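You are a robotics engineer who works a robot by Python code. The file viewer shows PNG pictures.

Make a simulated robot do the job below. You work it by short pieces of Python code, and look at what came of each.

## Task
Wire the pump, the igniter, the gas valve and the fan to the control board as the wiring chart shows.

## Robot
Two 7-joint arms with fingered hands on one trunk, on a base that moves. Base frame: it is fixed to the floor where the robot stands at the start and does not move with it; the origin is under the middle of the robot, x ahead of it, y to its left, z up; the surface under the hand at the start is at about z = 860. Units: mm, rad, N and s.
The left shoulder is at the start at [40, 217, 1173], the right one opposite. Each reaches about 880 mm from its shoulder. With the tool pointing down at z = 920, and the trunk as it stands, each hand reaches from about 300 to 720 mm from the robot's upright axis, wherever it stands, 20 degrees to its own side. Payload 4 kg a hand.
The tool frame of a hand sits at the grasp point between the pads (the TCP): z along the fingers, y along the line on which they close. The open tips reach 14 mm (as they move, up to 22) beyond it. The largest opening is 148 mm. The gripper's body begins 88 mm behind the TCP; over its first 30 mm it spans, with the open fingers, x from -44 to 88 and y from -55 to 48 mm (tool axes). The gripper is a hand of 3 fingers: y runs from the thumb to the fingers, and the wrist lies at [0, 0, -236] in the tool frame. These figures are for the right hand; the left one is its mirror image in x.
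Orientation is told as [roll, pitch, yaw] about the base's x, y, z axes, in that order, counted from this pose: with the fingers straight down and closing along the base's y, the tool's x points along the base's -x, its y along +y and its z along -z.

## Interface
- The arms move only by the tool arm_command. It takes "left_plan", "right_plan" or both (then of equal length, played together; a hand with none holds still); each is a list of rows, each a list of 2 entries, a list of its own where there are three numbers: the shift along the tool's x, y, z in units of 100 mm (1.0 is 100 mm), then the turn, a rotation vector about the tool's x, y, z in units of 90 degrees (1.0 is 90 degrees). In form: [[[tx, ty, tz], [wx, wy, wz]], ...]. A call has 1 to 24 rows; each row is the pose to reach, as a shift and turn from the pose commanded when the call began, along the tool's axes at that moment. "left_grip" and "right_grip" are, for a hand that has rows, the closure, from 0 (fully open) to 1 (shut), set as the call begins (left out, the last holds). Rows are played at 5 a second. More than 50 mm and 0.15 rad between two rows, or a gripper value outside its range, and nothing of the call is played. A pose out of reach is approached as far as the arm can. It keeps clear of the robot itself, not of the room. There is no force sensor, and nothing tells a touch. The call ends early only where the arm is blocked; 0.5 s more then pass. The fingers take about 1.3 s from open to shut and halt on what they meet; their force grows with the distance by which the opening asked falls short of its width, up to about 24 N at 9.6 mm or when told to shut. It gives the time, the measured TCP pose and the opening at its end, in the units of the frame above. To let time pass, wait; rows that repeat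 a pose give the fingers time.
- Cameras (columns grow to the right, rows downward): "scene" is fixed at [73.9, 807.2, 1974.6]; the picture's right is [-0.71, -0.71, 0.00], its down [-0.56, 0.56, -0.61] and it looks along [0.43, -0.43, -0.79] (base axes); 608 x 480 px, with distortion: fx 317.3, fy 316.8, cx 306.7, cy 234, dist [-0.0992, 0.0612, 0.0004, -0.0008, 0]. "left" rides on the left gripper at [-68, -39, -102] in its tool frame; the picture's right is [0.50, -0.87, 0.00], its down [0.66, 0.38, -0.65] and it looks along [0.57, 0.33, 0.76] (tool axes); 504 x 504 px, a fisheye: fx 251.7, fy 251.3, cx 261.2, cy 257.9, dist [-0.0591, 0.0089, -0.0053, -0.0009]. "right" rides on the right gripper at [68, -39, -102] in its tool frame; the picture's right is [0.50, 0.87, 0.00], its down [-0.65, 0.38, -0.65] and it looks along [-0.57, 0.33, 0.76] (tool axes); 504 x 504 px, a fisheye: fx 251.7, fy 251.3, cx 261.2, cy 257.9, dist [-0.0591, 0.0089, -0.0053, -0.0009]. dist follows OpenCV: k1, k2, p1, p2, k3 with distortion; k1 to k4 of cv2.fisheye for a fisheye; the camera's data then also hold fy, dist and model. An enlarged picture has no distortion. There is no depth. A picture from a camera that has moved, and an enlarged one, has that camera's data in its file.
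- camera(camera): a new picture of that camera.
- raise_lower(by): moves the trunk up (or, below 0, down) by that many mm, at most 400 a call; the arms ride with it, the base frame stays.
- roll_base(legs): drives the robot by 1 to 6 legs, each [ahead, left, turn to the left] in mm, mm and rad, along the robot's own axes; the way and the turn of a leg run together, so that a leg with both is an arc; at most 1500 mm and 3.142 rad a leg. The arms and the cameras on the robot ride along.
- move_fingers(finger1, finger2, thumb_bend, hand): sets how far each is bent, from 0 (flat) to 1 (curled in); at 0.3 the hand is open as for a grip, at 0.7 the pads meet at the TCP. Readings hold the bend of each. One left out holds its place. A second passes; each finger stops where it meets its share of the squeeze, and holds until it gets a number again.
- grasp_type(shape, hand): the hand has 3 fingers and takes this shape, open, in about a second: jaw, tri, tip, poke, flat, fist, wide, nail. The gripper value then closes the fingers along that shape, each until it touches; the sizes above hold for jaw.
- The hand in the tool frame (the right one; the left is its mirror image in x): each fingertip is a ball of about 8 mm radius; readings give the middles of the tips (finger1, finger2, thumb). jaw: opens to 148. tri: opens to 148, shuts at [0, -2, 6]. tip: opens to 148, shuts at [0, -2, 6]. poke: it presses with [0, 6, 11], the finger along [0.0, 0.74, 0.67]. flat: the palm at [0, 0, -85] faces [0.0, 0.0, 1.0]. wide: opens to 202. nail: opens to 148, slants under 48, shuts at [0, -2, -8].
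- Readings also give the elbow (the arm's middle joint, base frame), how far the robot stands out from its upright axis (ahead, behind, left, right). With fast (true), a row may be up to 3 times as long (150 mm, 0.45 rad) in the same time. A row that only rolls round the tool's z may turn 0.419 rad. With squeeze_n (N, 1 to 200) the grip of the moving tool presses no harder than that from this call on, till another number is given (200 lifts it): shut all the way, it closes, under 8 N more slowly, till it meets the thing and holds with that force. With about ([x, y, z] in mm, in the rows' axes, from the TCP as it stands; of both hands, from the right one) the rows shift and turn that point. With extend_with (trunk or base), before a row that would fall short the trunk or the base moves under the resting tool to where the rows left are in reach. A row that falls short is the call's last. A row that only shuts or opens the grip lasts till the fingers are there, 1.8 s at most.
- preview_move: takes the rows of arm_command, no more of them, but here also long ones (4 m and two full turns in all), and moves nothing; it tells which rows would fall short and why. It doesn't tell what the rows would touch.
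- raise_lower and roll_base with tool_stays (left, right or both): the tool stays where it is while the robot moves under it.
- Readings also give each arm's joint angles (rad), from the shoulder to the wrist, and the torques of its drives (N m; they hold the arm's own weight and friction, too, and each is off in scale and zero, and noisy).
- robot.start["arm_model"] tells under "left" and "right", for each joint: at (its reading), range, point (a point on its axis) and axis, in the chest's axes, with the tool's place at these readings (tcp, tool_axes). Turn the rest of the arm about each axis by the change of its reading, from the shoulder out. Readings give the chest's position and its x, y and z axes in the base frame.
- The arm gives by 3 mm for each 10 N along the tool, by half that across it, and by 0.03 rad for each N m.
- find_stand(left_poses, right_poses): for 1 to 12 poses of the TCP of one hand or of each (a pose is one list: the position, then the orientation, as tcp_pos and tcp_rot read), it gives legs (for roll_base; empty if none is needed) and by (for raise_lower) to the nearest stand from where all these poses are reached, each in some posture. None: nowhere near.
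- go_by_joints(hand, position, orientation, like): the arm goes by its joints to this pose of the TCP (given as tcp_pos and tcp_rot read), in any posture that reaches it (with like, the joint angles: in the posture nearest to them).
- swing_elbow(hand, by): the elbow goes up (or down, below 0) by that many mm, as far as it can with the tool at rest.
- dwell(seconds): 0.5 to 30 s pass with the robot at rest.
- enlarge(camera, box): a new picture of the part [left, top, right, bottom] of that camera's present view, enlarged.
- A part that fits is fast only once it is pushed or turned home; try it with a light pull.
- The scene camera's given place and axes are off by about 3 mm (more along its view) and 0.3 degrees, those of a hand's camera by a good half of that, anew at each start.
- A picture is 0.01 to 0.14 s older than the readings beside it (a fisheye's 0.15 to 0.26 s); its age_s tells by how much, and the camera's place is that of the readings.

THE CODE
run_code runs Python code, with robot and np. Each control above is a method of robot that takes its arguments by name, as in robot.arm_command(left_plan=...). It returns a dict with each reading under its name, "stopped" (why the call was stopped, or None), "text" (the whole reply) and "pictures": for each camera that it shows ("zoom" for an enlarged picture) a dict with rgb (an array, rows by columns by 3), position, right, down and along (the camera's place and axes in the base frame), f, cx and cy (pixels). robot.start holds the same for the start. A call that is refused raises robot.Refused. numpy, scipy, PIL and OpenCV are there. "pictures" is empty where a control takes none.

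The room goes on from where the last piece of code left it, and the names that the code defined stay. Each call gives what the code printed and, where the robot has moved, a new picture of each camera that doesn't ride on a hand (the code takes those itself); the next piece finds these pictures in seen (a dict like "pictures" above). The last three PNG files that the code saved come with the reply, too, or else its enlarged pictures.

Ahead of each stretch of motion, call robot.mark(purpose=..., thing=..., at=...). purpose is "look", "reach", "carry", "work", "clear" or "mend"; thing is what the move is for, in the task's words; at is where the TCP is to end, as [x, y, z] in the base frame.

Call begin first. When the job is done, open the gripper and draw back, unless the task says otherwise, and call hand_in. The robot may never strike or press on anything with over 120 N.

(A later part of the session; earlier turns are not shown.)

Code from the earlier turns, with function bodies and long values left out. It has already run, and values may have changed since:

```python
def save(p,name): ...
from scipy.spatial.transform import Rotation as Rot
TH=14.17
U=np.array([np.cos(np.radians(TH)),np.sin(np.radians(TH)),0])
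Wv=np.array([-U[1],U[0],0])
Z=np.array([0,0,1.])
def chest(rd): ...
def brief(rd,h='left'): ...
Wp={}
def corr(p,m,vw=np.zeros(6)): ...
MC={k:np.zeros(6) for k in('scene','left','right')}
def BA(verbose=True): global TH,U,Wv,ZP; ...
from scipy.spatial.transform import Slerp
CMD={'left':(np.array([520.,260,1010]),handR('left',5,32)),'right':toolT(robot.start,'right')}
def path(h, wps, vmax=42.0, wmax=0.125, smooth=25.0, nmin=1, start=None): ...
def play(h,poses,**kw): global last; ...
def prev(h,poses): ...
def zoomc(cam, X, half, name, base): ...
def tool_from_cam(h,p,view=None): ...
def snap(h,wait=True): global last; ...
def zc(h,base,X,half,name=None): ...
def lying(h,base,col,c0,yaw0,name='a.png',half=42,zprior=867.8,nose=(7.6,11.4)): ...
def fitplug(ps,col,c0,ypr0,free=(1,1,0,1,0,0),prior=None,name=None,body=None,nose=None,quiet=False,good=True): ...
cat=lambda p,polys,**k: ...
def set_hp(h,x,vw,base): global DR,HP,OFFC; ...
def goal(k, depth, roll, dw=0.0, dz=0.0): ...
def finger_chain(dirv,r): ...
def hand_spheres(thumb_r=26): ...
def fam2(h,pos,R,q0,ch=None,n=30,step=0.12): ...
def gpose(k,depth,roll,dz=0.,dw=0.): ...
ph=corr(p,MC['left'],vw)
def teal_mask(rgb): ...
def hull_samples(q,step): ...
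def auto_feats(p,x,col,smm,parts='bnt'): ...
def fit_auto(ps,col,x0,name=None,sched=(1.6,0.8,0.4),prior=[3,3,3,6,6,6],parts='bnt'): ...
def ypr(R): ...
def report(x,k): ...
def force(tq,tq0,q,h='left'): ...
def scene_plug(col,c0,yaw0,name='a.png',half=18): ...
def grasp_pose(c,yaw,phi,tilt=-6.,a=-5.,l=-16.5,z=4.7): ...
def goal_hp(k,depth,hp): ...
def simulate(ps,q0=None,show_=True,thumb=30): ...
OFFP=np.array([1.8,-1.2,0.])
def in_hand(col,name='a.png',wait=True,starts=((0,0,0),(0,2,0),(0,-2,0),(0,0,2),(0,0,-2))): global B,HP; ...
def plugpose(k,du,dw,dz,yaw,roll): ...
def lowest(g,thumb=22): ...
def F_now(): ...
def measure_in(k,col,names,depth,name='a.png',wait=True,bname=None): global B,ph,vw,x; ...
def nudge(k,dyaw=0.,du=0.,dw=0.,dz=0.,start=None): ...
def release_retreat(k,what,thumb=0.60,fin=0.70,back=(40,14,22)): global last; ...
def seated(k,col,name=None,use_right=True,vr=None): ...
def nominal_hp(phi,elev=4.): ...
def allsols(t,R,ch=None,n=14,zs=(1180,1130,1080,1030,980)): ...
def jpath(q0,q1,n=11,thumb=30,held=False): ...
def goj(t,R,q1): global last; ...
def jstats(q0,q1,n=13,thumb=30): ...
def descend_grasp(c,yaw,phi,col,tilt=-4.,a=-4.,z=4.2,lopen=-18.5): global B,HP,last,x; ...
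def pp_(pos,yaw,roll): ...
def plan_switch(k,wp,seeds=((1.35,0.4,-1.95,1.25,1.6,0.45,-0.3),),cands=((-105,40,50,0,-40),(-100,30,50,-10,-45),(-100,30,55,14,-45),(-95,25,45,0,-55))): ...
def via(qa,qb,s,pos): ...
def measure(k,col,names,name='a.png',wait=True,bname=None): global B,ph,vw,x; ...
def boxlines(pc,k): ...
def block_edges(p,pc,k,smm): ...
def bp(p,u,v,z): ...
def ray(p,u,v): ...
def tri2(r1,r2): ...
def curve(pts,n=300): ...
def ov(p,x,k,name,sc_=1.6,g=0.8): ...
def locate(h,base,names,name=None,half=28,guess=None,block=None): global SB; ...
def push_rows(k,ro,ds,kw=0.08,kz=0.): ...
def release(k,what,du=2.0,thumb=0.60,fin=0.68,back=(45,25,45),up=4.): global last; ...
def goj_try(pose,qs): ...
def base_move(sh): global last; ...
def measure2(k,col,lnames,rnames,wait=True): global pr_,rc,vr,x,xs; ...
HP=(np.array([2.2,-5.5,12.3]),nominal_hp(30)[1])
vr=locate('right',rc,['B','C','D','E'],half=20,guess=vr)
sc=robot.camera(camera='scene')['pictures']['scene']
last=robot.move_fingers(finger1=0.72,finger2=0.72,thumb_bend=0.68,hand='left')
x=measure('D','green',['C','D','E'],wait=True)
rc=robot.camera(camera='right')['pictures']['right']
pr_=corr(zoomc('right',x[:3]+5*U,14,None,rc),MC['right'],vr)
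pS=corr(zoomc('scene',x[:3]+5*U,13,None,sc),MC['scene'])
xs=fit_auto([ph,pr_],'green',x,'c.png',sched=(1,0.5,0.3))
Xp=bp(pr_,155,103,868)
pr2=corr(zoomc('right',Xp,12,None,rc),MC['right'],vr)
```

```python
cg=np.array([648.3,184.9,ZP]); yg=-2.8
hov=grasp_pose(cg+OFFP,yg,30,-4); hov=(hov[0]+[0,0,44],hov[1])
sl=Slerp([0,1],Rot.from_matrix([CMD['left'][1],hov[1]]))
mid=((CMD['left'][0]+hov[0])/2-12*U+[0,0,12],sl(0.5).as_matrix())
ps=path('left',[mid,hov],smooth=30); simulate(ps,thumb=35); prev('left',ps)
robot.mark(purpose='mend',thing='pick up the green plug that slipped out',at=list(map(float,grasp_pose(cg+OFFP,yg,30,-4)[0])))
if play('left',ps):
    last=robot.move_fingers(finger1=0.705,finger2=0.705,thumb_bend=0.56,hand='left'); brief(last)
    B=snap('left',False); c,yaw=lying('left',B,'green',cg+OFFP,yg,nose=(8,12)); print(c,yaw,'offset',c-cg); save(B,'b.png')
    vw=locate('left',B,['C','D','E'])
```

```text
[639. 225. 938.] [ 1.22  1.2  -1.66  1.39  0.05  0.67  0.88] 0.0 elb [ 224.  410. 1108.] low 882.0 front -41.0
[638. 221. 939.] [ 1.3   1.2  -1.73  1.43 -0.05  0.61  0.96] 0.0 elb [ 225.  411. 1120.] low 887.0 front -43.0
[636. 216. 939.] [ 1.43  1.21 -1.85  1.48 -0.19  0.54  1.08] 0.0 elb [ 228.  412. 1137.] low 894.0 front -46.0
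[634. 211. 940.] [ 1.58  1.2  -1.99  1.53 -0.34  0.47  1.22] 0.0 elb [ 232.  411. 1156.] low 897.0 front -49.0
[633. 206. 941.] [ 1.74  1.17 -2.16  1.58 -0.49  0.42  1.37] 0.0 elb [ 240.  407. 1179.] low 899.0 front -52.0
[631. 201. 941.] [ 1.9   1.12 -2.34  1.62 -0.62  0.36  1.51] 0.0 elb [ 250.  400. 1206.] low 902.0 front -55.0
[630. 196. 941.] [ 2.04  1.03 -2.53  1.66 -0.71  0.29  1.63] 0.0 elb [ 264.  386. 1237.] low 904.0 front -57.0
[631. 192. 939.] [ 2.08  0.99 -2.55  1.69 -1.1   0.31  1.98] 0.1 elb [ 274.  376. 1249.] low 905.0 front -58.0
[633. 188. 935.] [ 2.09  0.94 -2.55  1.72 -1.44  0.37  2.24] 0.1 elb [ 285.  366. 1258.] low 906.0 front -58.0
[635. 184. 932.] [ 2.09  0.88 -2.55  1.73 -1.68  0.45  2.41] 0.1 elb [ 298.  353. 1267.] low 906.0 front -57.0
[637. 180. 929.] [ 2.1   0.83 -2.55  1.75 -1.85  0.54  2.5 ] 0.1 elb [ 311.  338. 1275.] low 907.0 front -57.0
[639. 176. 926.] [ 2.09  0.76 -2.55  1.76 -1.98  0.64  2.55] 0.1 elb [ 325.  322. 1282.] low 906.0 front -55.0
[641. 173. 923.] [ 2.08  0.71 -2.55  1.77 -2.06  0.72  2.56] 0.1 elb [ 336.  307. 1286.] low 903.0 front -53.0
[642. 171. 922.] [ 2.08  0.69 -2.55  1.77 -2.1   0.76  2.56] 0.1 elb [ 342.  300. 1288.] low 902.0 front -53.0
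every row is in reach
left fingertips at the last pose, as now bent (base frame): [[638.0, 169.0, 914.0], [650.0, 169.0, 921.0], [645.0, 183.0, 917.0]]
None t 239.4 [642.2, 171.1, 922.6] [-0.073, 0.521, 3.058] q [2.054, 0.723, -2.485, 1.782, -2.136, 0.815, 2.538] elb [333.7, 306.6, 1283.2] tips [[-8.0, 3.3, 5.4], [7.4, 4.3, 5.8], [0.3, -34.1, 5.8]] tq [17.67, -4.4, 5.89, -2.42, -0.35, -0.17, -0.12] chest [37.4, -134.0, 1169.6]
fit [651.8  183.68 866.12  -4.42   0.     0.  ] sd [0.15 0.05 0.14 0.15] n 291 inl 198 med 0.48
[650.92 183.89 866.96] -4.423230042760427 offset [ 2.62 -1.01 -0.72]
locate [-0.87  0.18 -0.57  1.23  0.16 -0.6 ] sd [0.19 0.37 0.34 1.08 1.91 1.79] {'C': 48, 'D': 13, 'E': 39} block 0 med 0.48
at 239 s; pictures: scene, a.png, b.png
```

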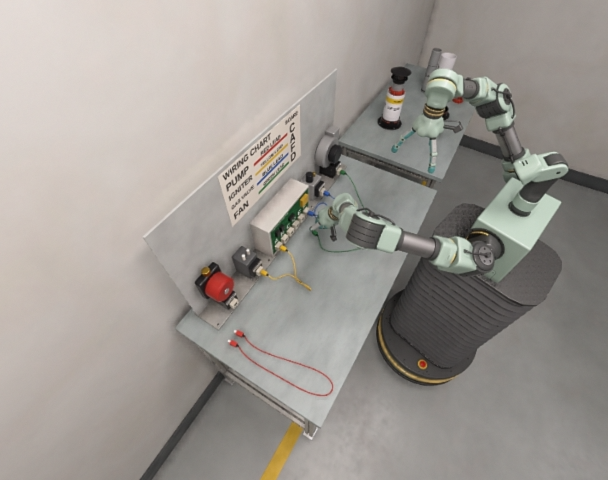

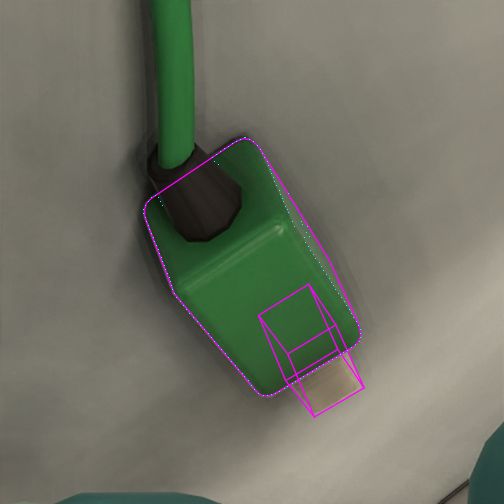

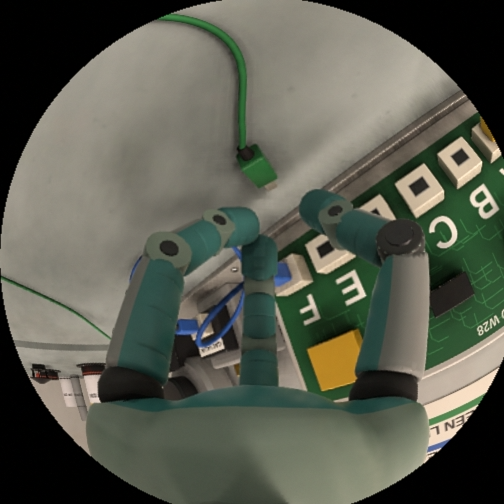

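```python
descend_grasp(c,yaw,30,'green',tilt=-4.,a=-5.,z=2.6); print(CMD['left'][0],last['left_bend'])
x=in_hand('green'); print(x); HP_pick=HP; brief(last)
```

```text
None t 240.8 [639.7, 170.6, 875.1] [-0.073, 0.522, 3.029] q [1.847, 0.794, -2.3, 1.752, -2.295, 0.89, 2.489] elb [337.9, 327.3, 1225.5] tips [[-5.9, 4.2, 4.7], [8.2, 4.0, 6.9], [0.3, -34.1, 5.8]] tq [15.55, -2.53, 5.61, -1.74, -0.22, 0.06, -0.2] chest [37.9, -134.5, 1168.7]
None t 242.2 [640.0, 170.8, 874.6] [-0.074, 0.522, 3.029] q [1.847, 0.794, -2.302, 1.752, -2.295, 0.89, 2.489] elb [337.9, 327.3, 1225.5] tips [[-6.5, 5.7, 3.7], [6.8, 5.9, 5.7], [-0.1, -20.4, 7.9]] tq [16.43, -3.29, 5.45, -1.8, -0.18, -0.05, -0.17] chest [38.2, -134.5, 1168.7]
[641.96 171.18 874.92] [0.71, 0.7, 0.65]
fit [651.26 177.32 866.54  -4.7   -0.17  -0.04] sd [0.28 0.09 0.15 0.14 0.14 0.38] sh [] n 198 med 0.27 out 0
   pts [87, 38, 73]
HP [ 3.2  -6.24 12.05] hand axis in plug frame [ 0.5   0.06 -0.87]
tips in plug frame [[-12.5, -12.1, 1.6], [-0.7, -11.5, 7.2], [-5.0, 14.0, 2.9]]
[651.26 177.32 866.54  -4.7   -0.17  -0.04]
None t 242.7 [640.1, 171.0, 874.6] [-0.074, 0.522, 3.029] q [1.847, 0.792, -2.302, 1.751, -2.293, 0.89, 2.487] elb [337.9, 327.3, 1225.5] tips [[-6.5, 5.7, 3.7], [6.5, 4.7, 4.7], [-0.1, -20.4, 7.9]] tq [16.48, -2.87, 5.61, -2.0, -0.33, 0.08, -0.15] chest [38.1, -134.5, 1168.7]
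at 243 s; pictures: scene, a.png
```

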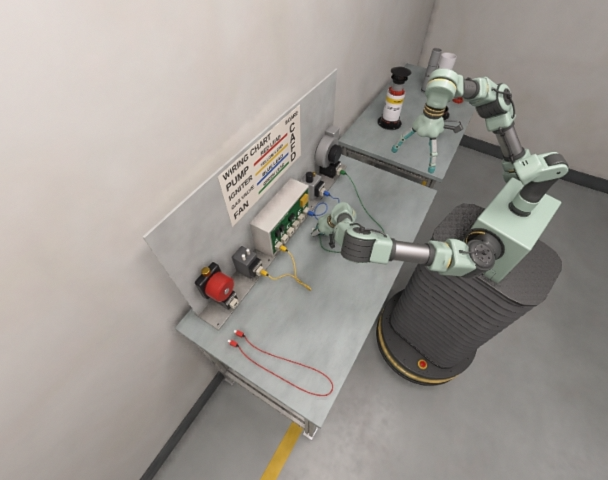

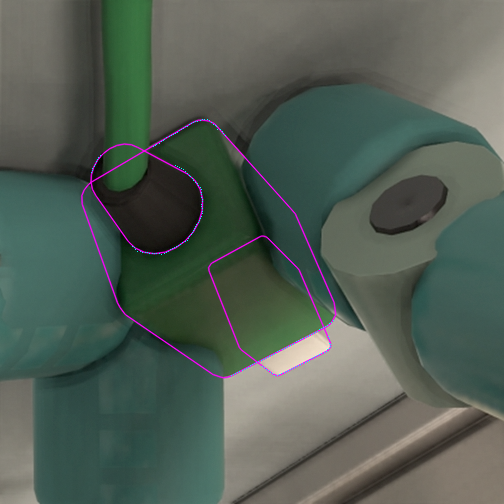

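```python
OFFC=2.5*U-2.0*Wv+2.0*Z; DR=np.eye(3)
t,R=CMD['left']; g_pre=goal('D',-20,-89.5,0,3)
ps=path('left',[(t+[-1,0,22],R),pp_((640,195,925),3,-25),pp_((643,215,936),12,-72),plugpose('D',-58,0,14,TH,-88),g_pre],smooth=10); print(len(ps)); simulate(ps,thumb=20); prev('left',ps)
robot.mark(purpose='carry',thing='second green plug to socket D of the control board',at=list(map(float,goal('D',-3,-90)[0])))
if play('left',ps):
    brief(last)
    x=in_hand('green'); print(last['left_bend'])
    xs=measure2('D','green',['C','D','E'],['B','C','D','E'],wait=False)
```

```text
15
[641. 172. 892.] [ 1.88  0.8  -2.3   1.75 -2.25  0.9   2.45] 0.0 elb [ 338.  327. 1232.] low 872.0 front -57.0
[639. 176. 906.] [ 1.9   0.86 -2.28  1.75 -2.15  0.85  2.41] 0.0 elb [ 323.  342. 1233.] low 886.0 front -58.0
[636. 181. 916.] [ 1.9   0.93 -2.24  1.74 -2.02  0.79  2.35] 0.0 elb [ 306.  358. 1228.] low 897.0 front -58.0
[634. 187. 927.] [ 1.89  0.99 -2.2   1.72 -1.87  0.74  2.28] 0.0 elb [ 290.  372. 1222.] low 906.0 front -58.0
[632. 192. 935.] [ 1.87  1.05 -2.15  1.7  -1.72  0.7   2.19] 0.0 elb [ 275.  384. 1213.] low 913.0 front -58.0
[632. 196. 937.] [ 1.81  1.1  -2.09  1.67 -1.55  0.63  2.09] 0.0 elb [ 262.  394. 1199.] low 912.0 front -56.0
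[632. 200. 939.] [ 1.73  1.14 -2.01  1.64 -1.35  0.58  1.95] 0.0 elb [ 251.  401. 1184.] low 912.0 front -54.0
[632. 204. 940.] [ 1.62  1.18 -1.9   1.6  -1.15  0.56  1.79] 0.0 elb [ 240.  407. 1167.] low 912.0 front -53.0
[633. 208. 941.] [ 1.49  1.21 -1.78  1.56 -0.93  0.55  1.61] 0.0 elb [ 232.  411. 1150.] low 912.0 front -51.0
[633. 212. 943.] [ 1.35  1.22 -1.64  1.52 -0.73  0.57  1.44] 0.0 elb [ 224.  413. 1134.] low 912.0 front -50.0
[633. 217. 944.] [ 1.21  1.22 -1.51  1.48 -0.53  0.6   1.27] 0.0 elb [ 218.  413. 1117.] low 908.0 front -49.0
[634. 220. 944.] [ 1.07  1.21 -1.39  1.42 -0.36  0.65  1.12] 0.0 elb [ 215.  411. 1100.] low 901.0 front -46.0
[637. 223. 940.] [ 0.95  1.18 -1.28  1.36 -0.21  0.73  0.97] 0.0 elb [ 215.  406. 1079.] low 891.0 front -43.0
[642. 226. 936.] [ 0.87  1.13 -1.21  1.28 -0.13  0.81  0.87] 0.0 elb [ 219.  399. 1061.] low 881.0 front -38.0
[655. 230. 926.] [ 0.86  1.08 -1.2   1.17 -0.14  0.89  0.84] 0.0 elb [ 233.  388. 1049.] low 869.0 front -25.0
every row is in reach
left fingertips at the last pose, as now bent (base frame): [[653.0, 222.0, 931.0], [663.0, 231.0, 931.0], [660.0, 225.0, 905.0]]
None t 246.2 [652.5, 230.1, 926.0] [1.501, 0.036, -2.375] q [0.787, 1.068, -1.07, 1.197, -0.237, 0.873, 0.908] elb [223.4, 387.9, 1039.6] tips [[-6.8, 4.7, 4.1], [6.5, 4.7, 4.7], [0.4, -20.9, 7.6]] tq [12.99, 8.85, 7.26, 1.05, 0.56, 0.42, -0.14] chest [36.4, -132.8, 1169.1]
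fit [664.76 223.13 918.51  14.27  -0.87 -89.69] sd [0.33 0.09 0.07 0.16 0.14 0.45] sh [] n 161 med 0.46 out 1
   pts [67, 41, 53]
HP [ 2.55 -6.85 12.33] hand axis in plug frame [ 0.5   0.07 -0.87]
tips in plug frame [[-12.0, -11.9, 1.6], [-0.1, -12.2, 7.7], [-4.5, 13.7, 4.1]]
[0.71, 0.7, 0.65]
locate [-1.26  0.51 -1.45 -0.11  0.61 -0.03] sd [0.21 0.31 0.32 0.88 1.87 1.69] {'C': 48, 'D': 27, 'E': 28} block 109 med 0.37
fit [661.42 224.27 916.62  14.43  -0.72 -89.81] sd [0.32 0.09 0.07 0.15 0.14 0.46] sh [] n 162 med 0.44 out 4
   pts [69, 41, 52]
nose tip [-20.89  -0.51   2.76] yaw 0.22 pitch -0.72 roll -89.81
true-cmd [-2.87  1.79 -1.78] plug in hand [ 2.5  -6.95 12.19] was [ 2.55 -6.85 12.33] tq [14.0, 9.23, 6.75, 1.52, 0.46, 0.46, -0.07] elbow [223.4, 387.9, 1039.6]
locate [-2.2  -0.06 -1.63  1.66 -1.01  2.05] sd [1.16 0.92 1.06 1.41 1.65 1.28] {'B': 10, 'C': 37, 'D': 48, 'E': 48} block 0 med 0.33
fit [661.17 224.34 916.58  14.35  -0.79 -89.73] sd [0.18 0.05 0.05 0.11 0.13 0.42] sh [0.09 0.03] n 240 med 0.43 out 6
   pts [67, 41, 53, 45, 30, 4]
nose tip [-21.11  -0.42   2.74] yaw 0.14 pitch -0.79 roll -89.73
at 247 s; pictures: scene, b.png, c.png, a.png
```

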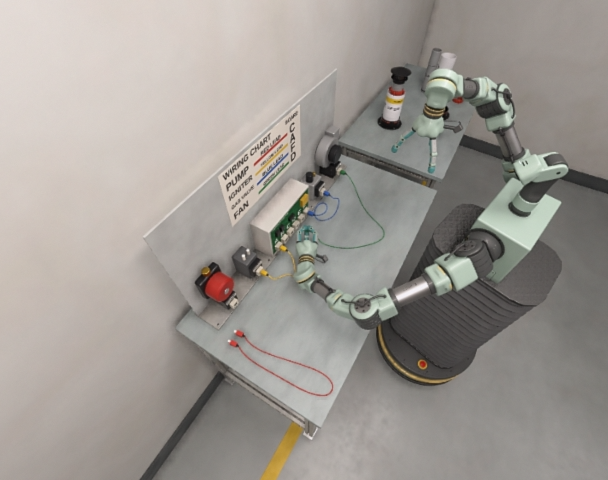

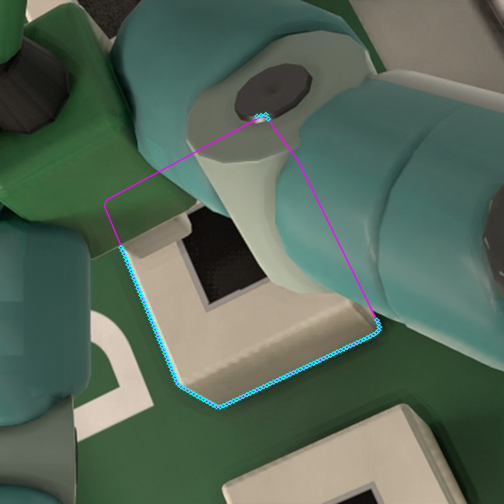

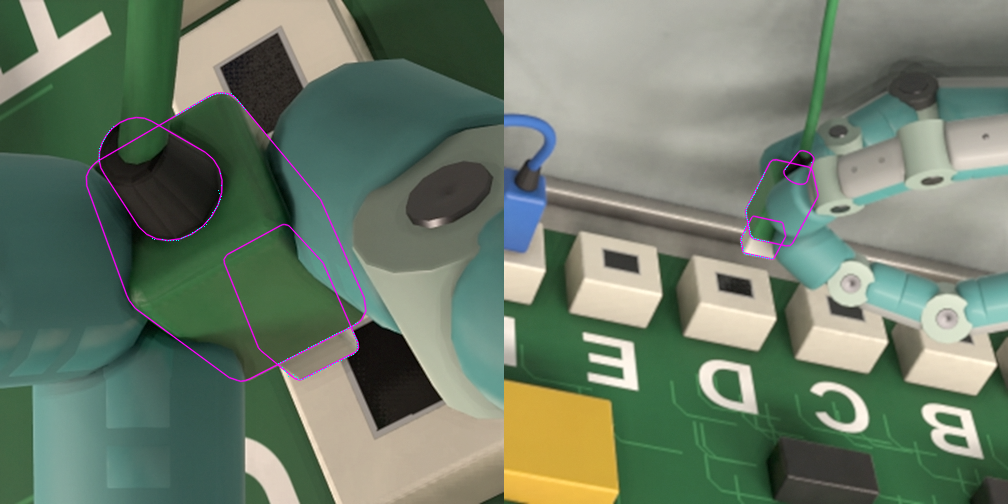

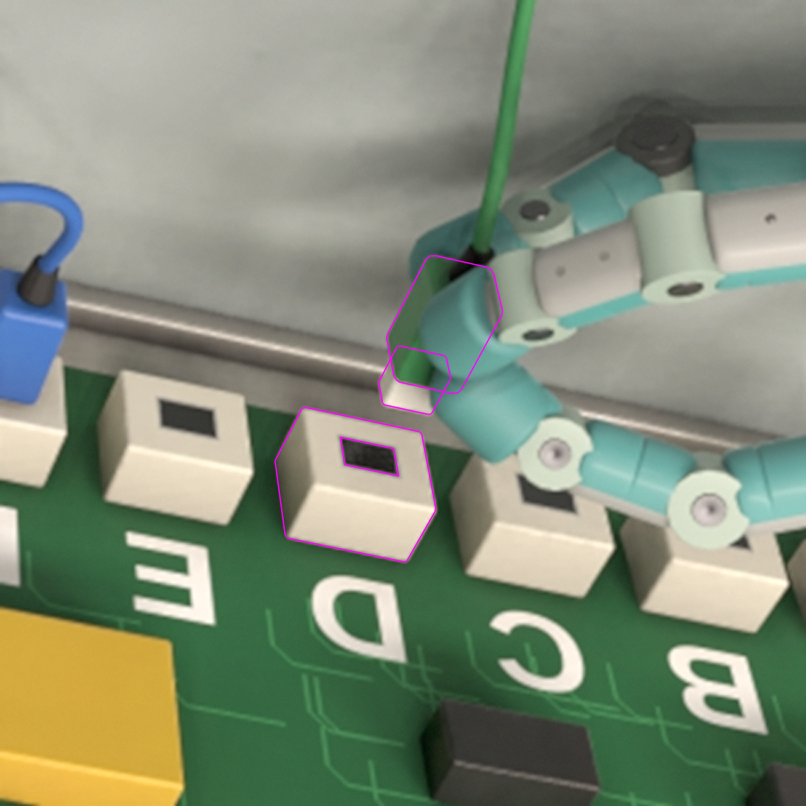

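```python
set_hp('left',xs,vw,B); RO=-89.3
play('left',[goal('D',-15,RO,0,1),goal('D',-8,RO),goal('D',-4,RO),goal('D',-3,RO)]); brief(last)
xs=measure2('D','green',['C','D','E'],['B','C','D','E'])
```

```text
None t 247.8 [672.7, 235.0, 923.3] [1.486, 0.023, -2.375] q [0.853, 1.019, -1.108, 1.087, -0.295, 0.93, 0.942] elb [242.5, 378.2, 1041.3] tips [[-6.8, 4.7, 4.1], [6.5, 4.7, 4.7], [0.4, -20.9, 7.6]] tq [15.13, 8.05, 6.2, 0.77, 0.45, 0.56, -0.05] chest [36.4, -132.9, 1169.1]
locate [-1.61  1.57 -1.    1.41  1.04  1.17] sd [0.2  0.28 0.29 0.89 1.88 1.74] {'C': 48, 'D': 17, 'E': 26} block 71 med 0.45
fit [679.99 228.83 913.73  14.31   0.15 -89.43] sd [0.31 0.08 0.06 0.15 0.13 0.4 ] sh [] n 177 med 0.52 out 4
   pts [82, 41, 54]
nose tip [-1.77 -0.71 -0.49] yaw 0.1 pitch 0.15 roll -89.43
true-cmd [-1.9   1.09 -2.17] plug in hand [ 2.63 -7.03 12.15] was [ 2.37 -7.   11.98] tq [14.33, 8.47, 6.81, 1.18, 0.55, 0.46, -0.13] elbow [242.5, 378.2, 1041.3]
locate [-2.56 -0.68 -1.17  2.11 -0.84  1.53] sd [1.3  1.17 1.35 1.64 1.69 1.63] {'B': 0, 'C': 0, 'D': 29, 'E': 48} block 0 med 0.27
fit [679.7  228.9  913.69  14.2    0.1  -89.46] sd [0.18 0.05 0.04 0.11 0.12 0.39] sh [ 0.1  -0.05] n 250 med 0.66 out 3
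   pts [81, 41, 53, 41, 29, 5]
nose tip [-2.02 -0.6  -0.51] yaw -0.01 pitch 0.1 roll -89.46
at 248 s; pictures: scene, b.png, c.png, a.png
```

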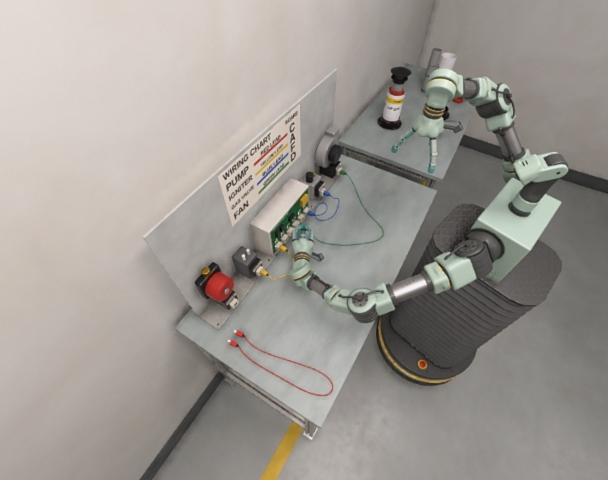

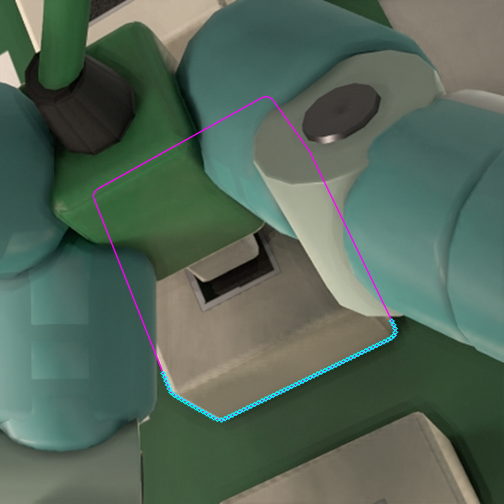

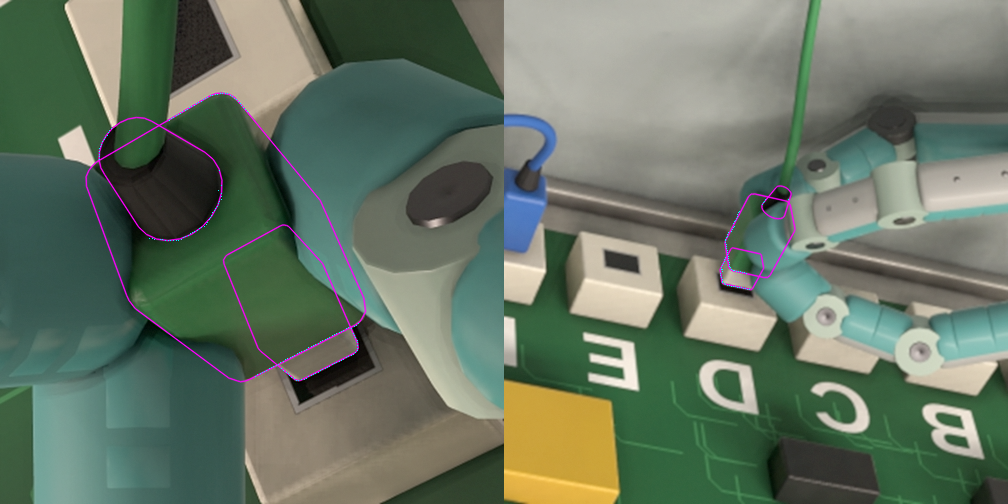

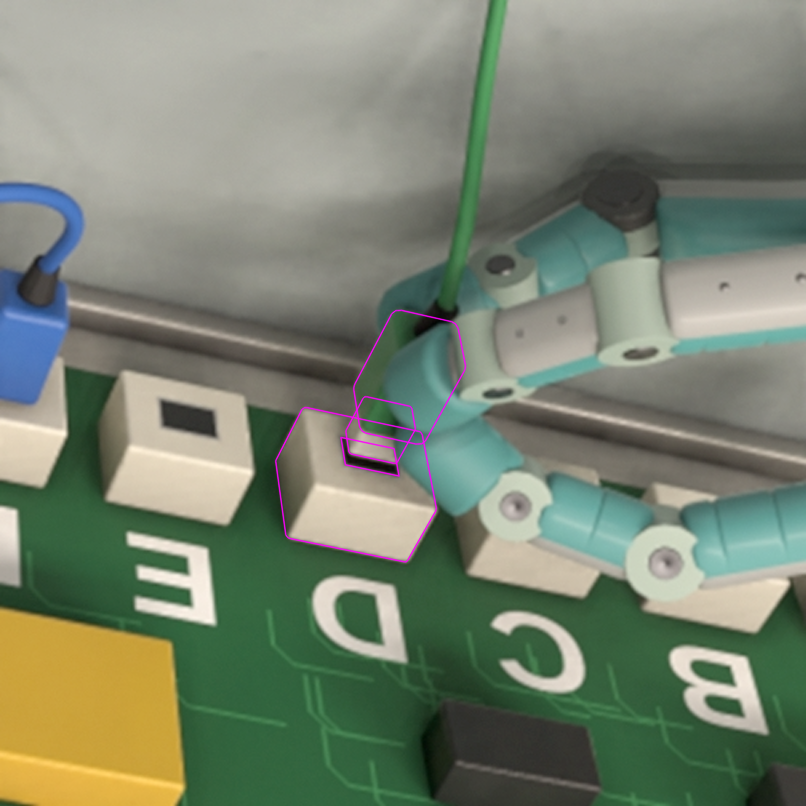

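```python
set_hp('left',xs,vw,B); tq0=np.array(last['left_joint torques'])
robot.mark(purpose='work',thing='green plug into socket D',at=list(map(float,goal('D',16,-90)[0])))
play('left',push_rows('D',RO,(-1.7,-0.3,1.5,3.5,5.5,7.5,9.5,11.3),kw=-0.06,kz=0.08)); print(F_now()); brief(last)
x=measure_in('D','green',['C','E'],6,bname='b.png')
```

```text
[12.28 -1.68 -0.48]
None t 250.4 [681.5, 236.7, 923.7] [1.483, 0.025, -2.383] q [0.89, 0.983, -1.127, 1.005, -0.332, 0.986, 0.942] elb [257.6, 370.4, 1038.9] tips [[-7.6, 4.1, 3.7], [4.2, 4.2, 4.5], [-0.3, -21.7, 7.3]] tq [18.85, 7.69, 8.19, -1.17, 1.06, -1.14, -0.24] chest [34.8, -133.5, 1169.2]
locate [-0.82  0.8  -0.33  2.66  1.05  0.48] sd [0.24 0.28 0.28 0.92 1.9  1.83] {'C': 48, 'E': 23} block 56 med 0.42
fit [687.18 231.37 913.71  14.91  -2.31 -88.73] sd [0.41 0.1  0.1  0.21 0.5  0.46] sh [] n 139 med 0.33 out 5
   pts [82, 57]
nose tip [5.81 0.24 0.48] yaw 0.71 pitch -2.31 roll -88.73
true-cmd [-6.06  1.59 -2.53] plug in hand [ 1.31 -7.66 11.45] was [ 2.47 -7.07 11.91] F [12.99 -1.7  -0.57] elbow [255.8, 369.7, 1038.7]
tips in plug frame [[-10.8, -12.6, 1.8], [-0.0, -12.3, 6.7], [-4.2, 13.6, 3.8]]
at 251 s; pictures: scene, b.png, a.png
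```

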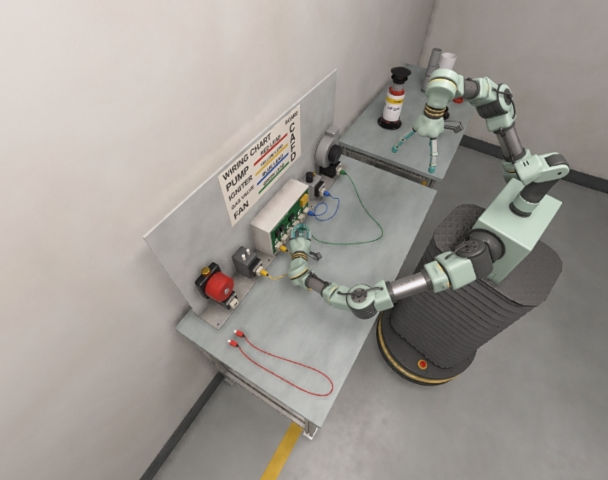

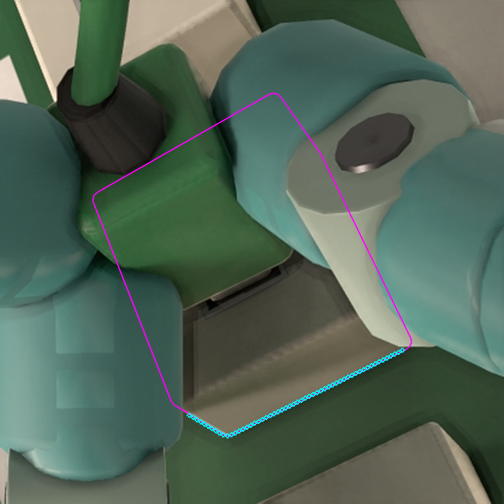

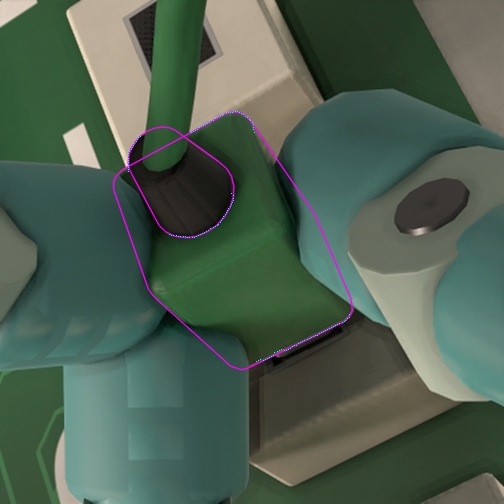

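```python
play('left',[nudge('D',0,du,0.03*du,dz) for du,dz in ((1.3,0.8),(2.8,1.4),(4.3,1.8),(5.8,2.1))]); print(F_now()); brief(last)
x=measure_in('D','green',['C','E'],9,bname='b.png'); brief(last)
```

```text
[14.72 -2.11  1.06]
None t 252.1 [685.2, 239.4, 924.1] [1.481, 0.023, -2.383] q [0.908, 0.97, -1.136, 0.972, -0.347, 1.005, 0.948] elb [258.0, 366.1, 1040.5] tips [[-7.6, 4.1, 3.7], [4.2, 4.2, 4.5], [-0.3, -21.7, 7.3]] tq [20.85, 7.38, 8.8, -1.54, 1.47, -1.25, -0.21] chest [34.5, -133.5, 1169.2]
locate [-1.35  1.29 -0.88  2.22  0.98 -0.18] sd [0.24 0.27 0.27 0.93 1.91 1.84] {'C': 47, 'E': 23} block 49 med 0.22
fit [692.07 232.33 914.03  14.38  -0.82 -88.24] sd [0.44 0.11 0.11 0.23 0.61 0.48] sh [] n 131 med 0.17 out 0
   pts [72, 59]
nose tip [10.8  -0.24  0.2 ] yaw 0.17 pitch -0.82 roll -88.24
true-cmd [-7.01  1.49 -3.98] plug in hand [ 1.27 -7.91 11.87] was [ 2.47 -7.07 11.91] F [16.1  -2.29  0.64] elbow [258.0, 366.1, 1040.5]
tips in plug frame [[-11.2, -12.6, 2.1], [-0.5, -12.6, 7.1], [-4.1, 13.4, 4.0]]
None t 252.6 [685.3, 239.4, 924.1] [1.48, 0.02, -2.383] q [0.909, 0.969, -1.138, 0.97, -0.347, 1.007, 0.949] elb [258.0, 366.1, 1040.5] tips [[-7.6, 4.1, 3.7], [4.2, 4.2, 4.5], [-0.3, -21.7, 7.3]] tq [20.33, 7.46, 9.04, -1.49, 1.5, -1.5, -0.24] chest [34.5, -133.5, 1169.2]
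at 253 s; pictures: scene, b.png, a.png
```

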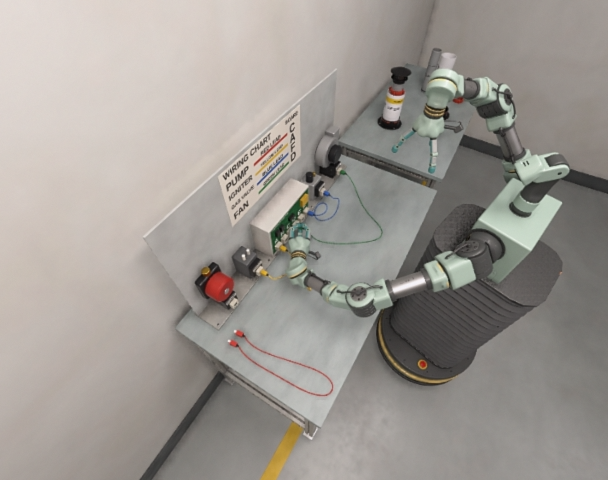

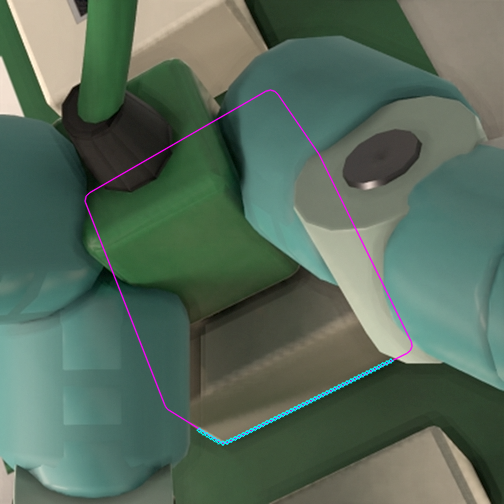

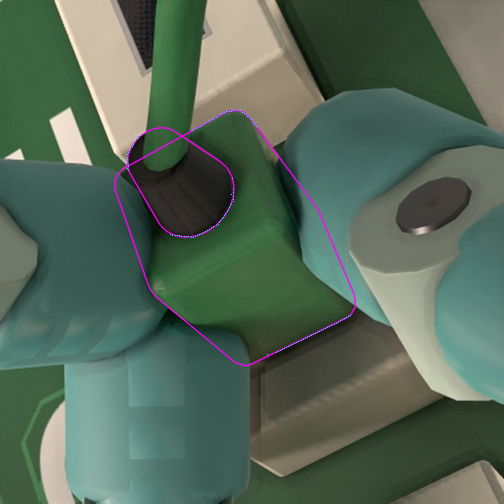

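```python
robot.mark(purpose='work',thing='light pull on the green plug in D',at=list(map(float,nudge('D',0,-10.5,0.3,-2.2)[0])))
play('left',[nudge('D',0,-3,0.1,-0.7),nudge('D',0,-6,0.2,-1.4),nudge('D',0,-8.8,0.3,-2),nudge('D',0,-10.5,0.3,-2.2)]); print(F_now())
x=measure_in('D','green',['C','E'],10,bname='b.png'); brief(last)
cr1,yr1=scene_plug('red',[519.4,703.4],19.7,'c.png',half=16); cr2,yr2=scene_plug('red',[506.1,741.1],19.7,None,half=16); print(cr1,yr1,cr2,yr2)
c0,Rc0=chest(last)
gA=grasp_pose(Wp['A']-13*U,TH,30,0,-6,-16.8,3.); print('A top'); allsols(*gA,zs=(1280,1230,1180,1130))
for s in (450,):
    for cc,yy in ((cr1,yr1),(cr2,yr2)):
        print('red',s); allsols(*grasp_pose(cc,yy,30,-4),ch=(c0+s*Wv,Rc0),zs=(1280,1230,1180,1130))
```

```text
[-6.42  0.47  0.45]
locate [-1.09  0.74 -0.66  1.66  0.87 -0.44] sd [0.23 0.28 0.27 0.94 1.91 1.85] {'C': 48, 'E': 23} block 50 med 0.24
fit [691.82 232.37 914.03  14.31  -1.06 -88.88] sd [0.46 0.1  0.11 0.22 0.61 0.51] sh [] n 130 med 0.25 out 2
   pts [70, 60]
nose tip [10.57 -0.17  0.3 ] yaw 0.1 pitch -1.06 roll -88.88
true-cmd [ 1.44  1.06 -1.98] plug in hand [ 2.72 -7.78 12.54] was [ 2.47 -7.07 11.91] F [-7.71  0.69  0.56] elbow [252.3, 371.6, 1037.7]
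tips in plug frame [[-11.0, -12.7, 1.9], [0.2, -11.8, 7.7], [-5.7, 13.5, 4.0]]
None t 254.3 [681.9, 238.9, 924.8] [1.487, 0.032, -2.372] q [0.881, 0.993, -1.115, 1.028, -0.319, 0.96, 0.937] elb [252.3, 371.6, 1037.7] tips [[-5.8, 4.4, 4.5], [6.8, 3.5, 5.1], [-0.3, -21.7, 7.3]] tq [13.17, 8.48, 5.51, 2.26, 0.23, 1.57, -0.07] chest [38.3, -132.8, 1169.1]
fit [519.14 703.65 867.68  19.51   0.     0.  ] sd [0.05 0.04 0.28] n 150 inl 121 med 0.66
fit [505.87 741.23 867.68  19.56   0.     0.  ] sd [0.05 0.03 0.28] n 151 inl 118 med 0.53
[519.14 703.65 867.68] 19.513007165078818 [505.87 741.23 867.68] 19.55892145479683
A top
     [ 1.91  1.01 -2.27  1.46  1.64 -0.92 -0.5 ] [ 284.  378. 1222.]
     [ 1.63  1.08 -1.8   1.46  1.57 -1.16 -0.49] [ 274.  390. 1174.]
     [ 1.33  1.08 -1.33  1.46  1.52 -1.37 -0.5 ] [ 269.  390. 1128.]
    --
     [ 1.97  0.98 -2.37  1.46 -1.93  0.86  2.18] [ 287.  374. 1234.]
     [ 1.63  1.08 -1.8   1.46 -2.2   1.16  2.02] [ 273.  390. 1174.]
     [ 1.35  1.08 -1.37  1.46 -2.38  1.35  1.88] [ 269.  390. 1131.]
    --
    --
red 450
     [ 1.91  0.82 -2.42  1.72  1.36 -1.02  0.19] [ 221.  771. 1236.]
     [ 1.65  0.94 -1.98  1.72  1.37 -1.3   0.12] [ 202.  797. 1176.]
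     [ 1.45  0.97 -1.68  1.72  1.36 -1.46  0.08] [ 193.  803. 1138.]
    --
     [ 1.91  0.82 -2.41  1.72 -2.34  1.03  2.77] [ 220.  773. 1235.]
     [ 1.67  0.94 -2.01  1.72 -2.49  1.28  2.55] [ 203.  796. 1181.]
     [ 1.4   0.97 -1.6   1.72 -2.65  1.5   2.34] [ 191.  803. 1129.]
    --
    --
red 450
     [ 1.92  0.92 -2.41  1.73  1.34 -1.01  0.09] [ 194.  797. 1229.]
     [ 1.65  1.03 -1.97  1.73  1.35 -1.27  0.02] [ 175.  818. 1173.]
     [ 1.33  1.06 -1.51  1.73  1.35 -1.48 -0.03] [ 163.  822. 1122.]
    --
     [ 1.93  0.92 -2.43  1.73 -2.34  1.    2.7 ] [ 195.  796. 1231.]
     [ 1.68  1.03 -2.02  1.73 -2.47  1.24  2.49] [ 177.  816. 1180.]
     [ 1.39  1.06 -1.6   1.73 -2.61  1.43  2.3 ] [ 165.  822. 1132.]
    --
    --
at 254 s; pictures: scene, b.png, a.png, c.png
```

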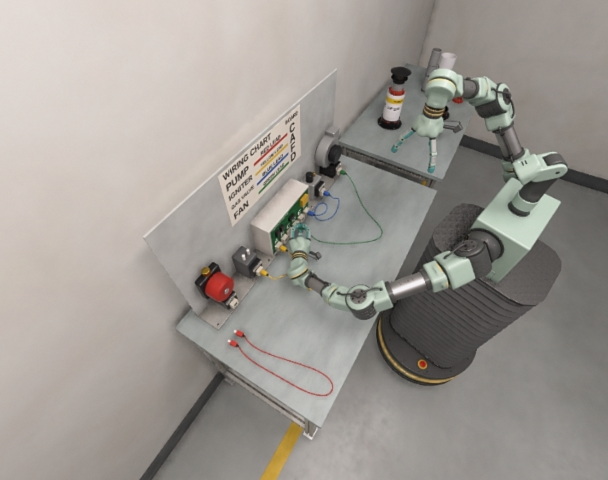

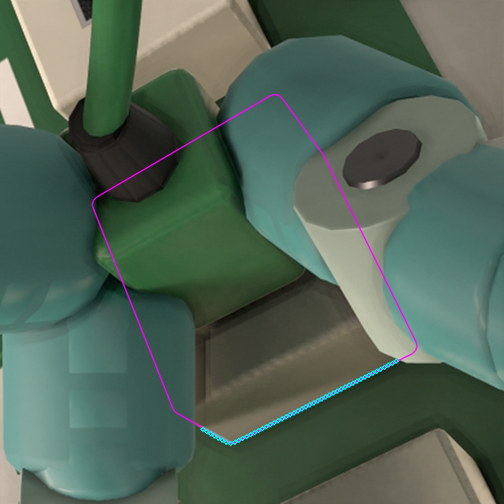

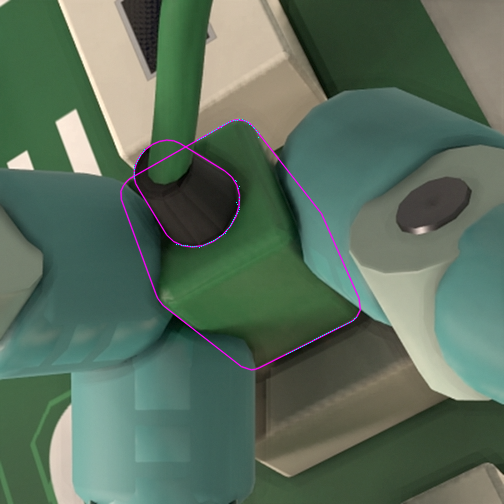

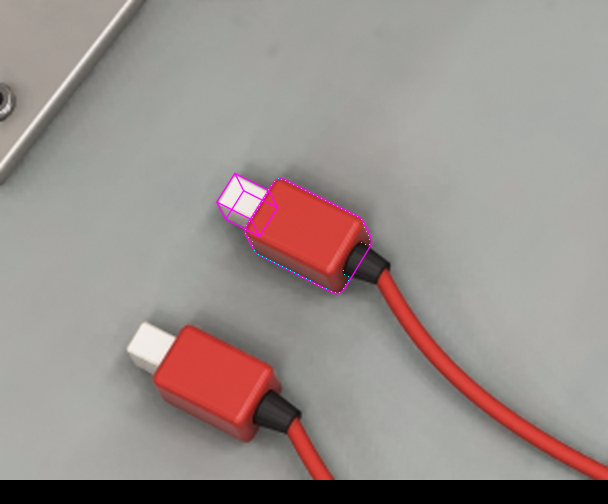

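```python
OFFA=np.array([2.0,-0.6,1.3])
gA=grasp_pose(Wp['A']-13*U+OFFA,TH,35,0,-6,-18.5,0.); hovA=(gA[0]-40*gA[1][:,2],gA[1])
rows=release('D','green plug in D',du=3.3,back=(26,26,42))
sl=Slerp([0,1],Rot.from_matrix([rows[-1][1],hovA[1]]))
mid=((rows[-1][0]+hovA[0])/2-12*U+[0,0,8],sl(0.5).as_matrix())
ps=rows[:2]+path('left',[rows[-1],mid,hovA],start=rows[1],smooth=14); print(len(ps)); simulate(ps,thumb=28); prev('left',ps)
```

```text
released [[-10.2, 5.5, 6.5], [10.6, 5.6, 5.6], [-0.1, -27.2, 5.6]] [ 0.05 -0.61 -0.47]
17
[680. 240. 929.] [ 0.89  0.99 -1.12  1.01 -0.33  0.99  0.94] 0.0 elb [ 255.  372. 1039.] low 870.0 front 2.0
[670. 248. 931.] [ 0.87  1.02 -1.11  1.03 -0.32  0.99  0.93] 0.0 elb [ 246.  379. 1042.] low 872.0 front -5.0
[660. 249. 944.] [ 0.86  1.07 -1.11  1.12 -0.3   0.95  0.96] 0.0 elb [ 233.  389. 1050.] low 884.0 front -15.0
[641. 252. 967.] [ 0.87  1.17 -1.11  1.27 -0.29  0.86  1.02] 0.0 elb [ 210.  407. 1071.] low 909.0 front -32.0
[637. 258. 969.] [ 0.95  1.22 -1.18  1.32 -0.39  0.8   1.12] 0.0 elb [ 204.  415. 1089.] low 916.0 front -35.0
[635. 265. 969.] [ 1.04  1.25 -1.26  1.37 -0.52  0.74  1.23] 0.0 elb [ 201.  419. 1106.] low 922.0 front -36.0
[632. 272. 969.] [ 1.15  1.28 -1.35  1.41 -0.69  0.7   1.36] 0.0 elb [ 198.  423. 1120.] low 929.0 front -37.0
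[630. 278. 969.] [ 1.26  1.3  -1.45  1.46 -0.88  0.68  1.51] 0.0 elb [ 196.  425. 1134.] low 932.0 front -38.0
[627. 285. 969.] [ 1.37  1.31 -1.54  1.5  -1.09  0.68  1.66] 0.0 elb [ 196.  427. 1146.] low 934.0 front -39.0
[626. 291. 969.] [ 1.47  1.31 -1.61  1.54 -1.3   0.71  1.81] 0.0 elb [ 196.  427. 1156.] low 935.0 front -39.0
[626. 299. 966.] [ 1.54  1.3  -1.67  1.57 -1.51  0.76  1.92] 0.0 elb [ 201.  425. 1163.] low 935.0 front -37.0
[628. 306. 964.] [ 1.6   1.28 -1.72  1.59 -1.69  0.82  2.01] 0.0 elb [ 207.  423. 1169.] low 935.0 front -34.0
[629. 314. 961.] [ 1.65  1.26 -1.76  1.61 -1.86  0.89  2.07] 0.0 elb [ 215.  420. 1175.] low 936.0 front -31.0
[630. 321. 959.] [ 1.69  1.23 -1.8   1.63 -2.01  0.97  2.12] 0.0 elb [ 223.  416. 1180.] low 936.0 front -28.0
[631. 329. 956.] [ 1.72  1.2  -1.84  1.64 -2.15  1.05  2.15] 0.0 elb [ 233.  412. 1185.] low 937.0 front -25.0
[633. 335. 954.] [ 1.74  1.17 -1.88  1.65 -2.26  1.12  2.17] 0.0 elb [ 241.  407. 1189.] low 934.0 front -23.0
[633. 338. 953.] [ 1.75  1.16 -1.9   1.66 -2.31  1.15  2.17] 0.0 elb [ 245.  405. 1191.] low 933.0 front -21.0
every row is in reach
left fingertips at the last pose, as now bent (base frame): [[630.0, 331.0, 942.0], [646.0, 335.0, 955.0], [630.0, 365.0, 948.0]]
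at 256 s; pictures: scene
```

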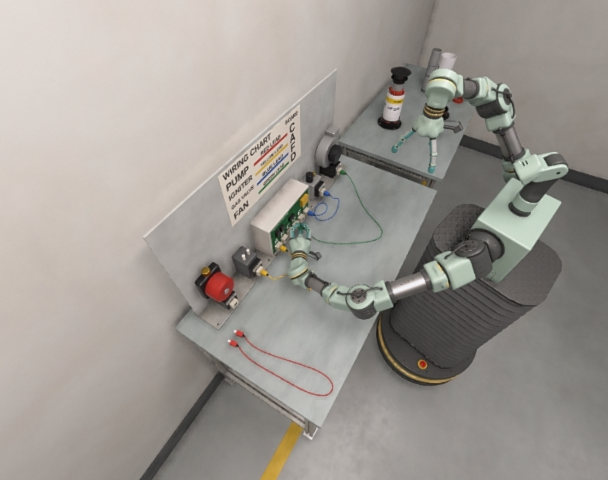

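```python
play('left',ps[:4]); 
robot.mark(purpose='reach',thing='yellow plug in socket A, to press it home',at=list(map(float,gA[0])))
ps2=path('left',[mid,hovA],smooth=20)
play('left',ps2); brief(last)
last=robot.move_fingers(finger1=0.705,finger2=0.705,thumb_bend=0.57,hand='left')
B=snap('left',False); save(B,'c.png'); vw=locate('left',B,['B','C'],'b.png',block='A')
ph=corr(zc('left',B,Wp['A']-13*U,36,'h2'),MC['left'],vw)
xA=fit_auto([ph],'yellow',np.r_[Wp['A']-13.4*U-[0,0,1],TH,-3,-90],'a.png',sched=(1.5,0.8,0.4),parts='bt'); report(xA,'A')
tt,Rt=tool_from_cam('left',B); tt=tt+vw[:3]; print('cmd-true',CMD['left'][0]-tt)
```

```text
None t 261.1 [634.0, 338.6, 953.4] [0.006, 0.613, -2.888] q [1.758, 1.168, -1.901, 1.672, -2.313, 1.148, 2.185] elb [240.5, 407.8, 1193.7] tips [[-10.2, 5.5, 6.5], [10.0, 5.6, 5.9], [-0.5, -25.0, 6.0]] tq [14.37, -3.8, 7.02, -1.16, -0.49, -0.23, -0.12] chest [35.9, -132.8, 1171.2]
locate [ 0.09 -0.57 -0.53 -0.94 -0.37  0.16] sd [0.4  0.36 0.38 1.82 1.94 1.93] {'B': 0, 'C': 0} block 132 med 0.17
fit [658.73 360.73 912.96  13.29  -3.87 -89.51] sd [0.2  0.02 0.11 0.08 0.15 0.18] sh [] n 413 med 0.32 out 0
   pts [300, 113]
nose tip [ 9.95 -0.24  0.35] yaw -0.92 pitch -3.87 roll -89.51
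cmd-true [ 2.6  -1.58  0.77]
at 262 s; pictures: scene, c.png, b.png, a.png
```

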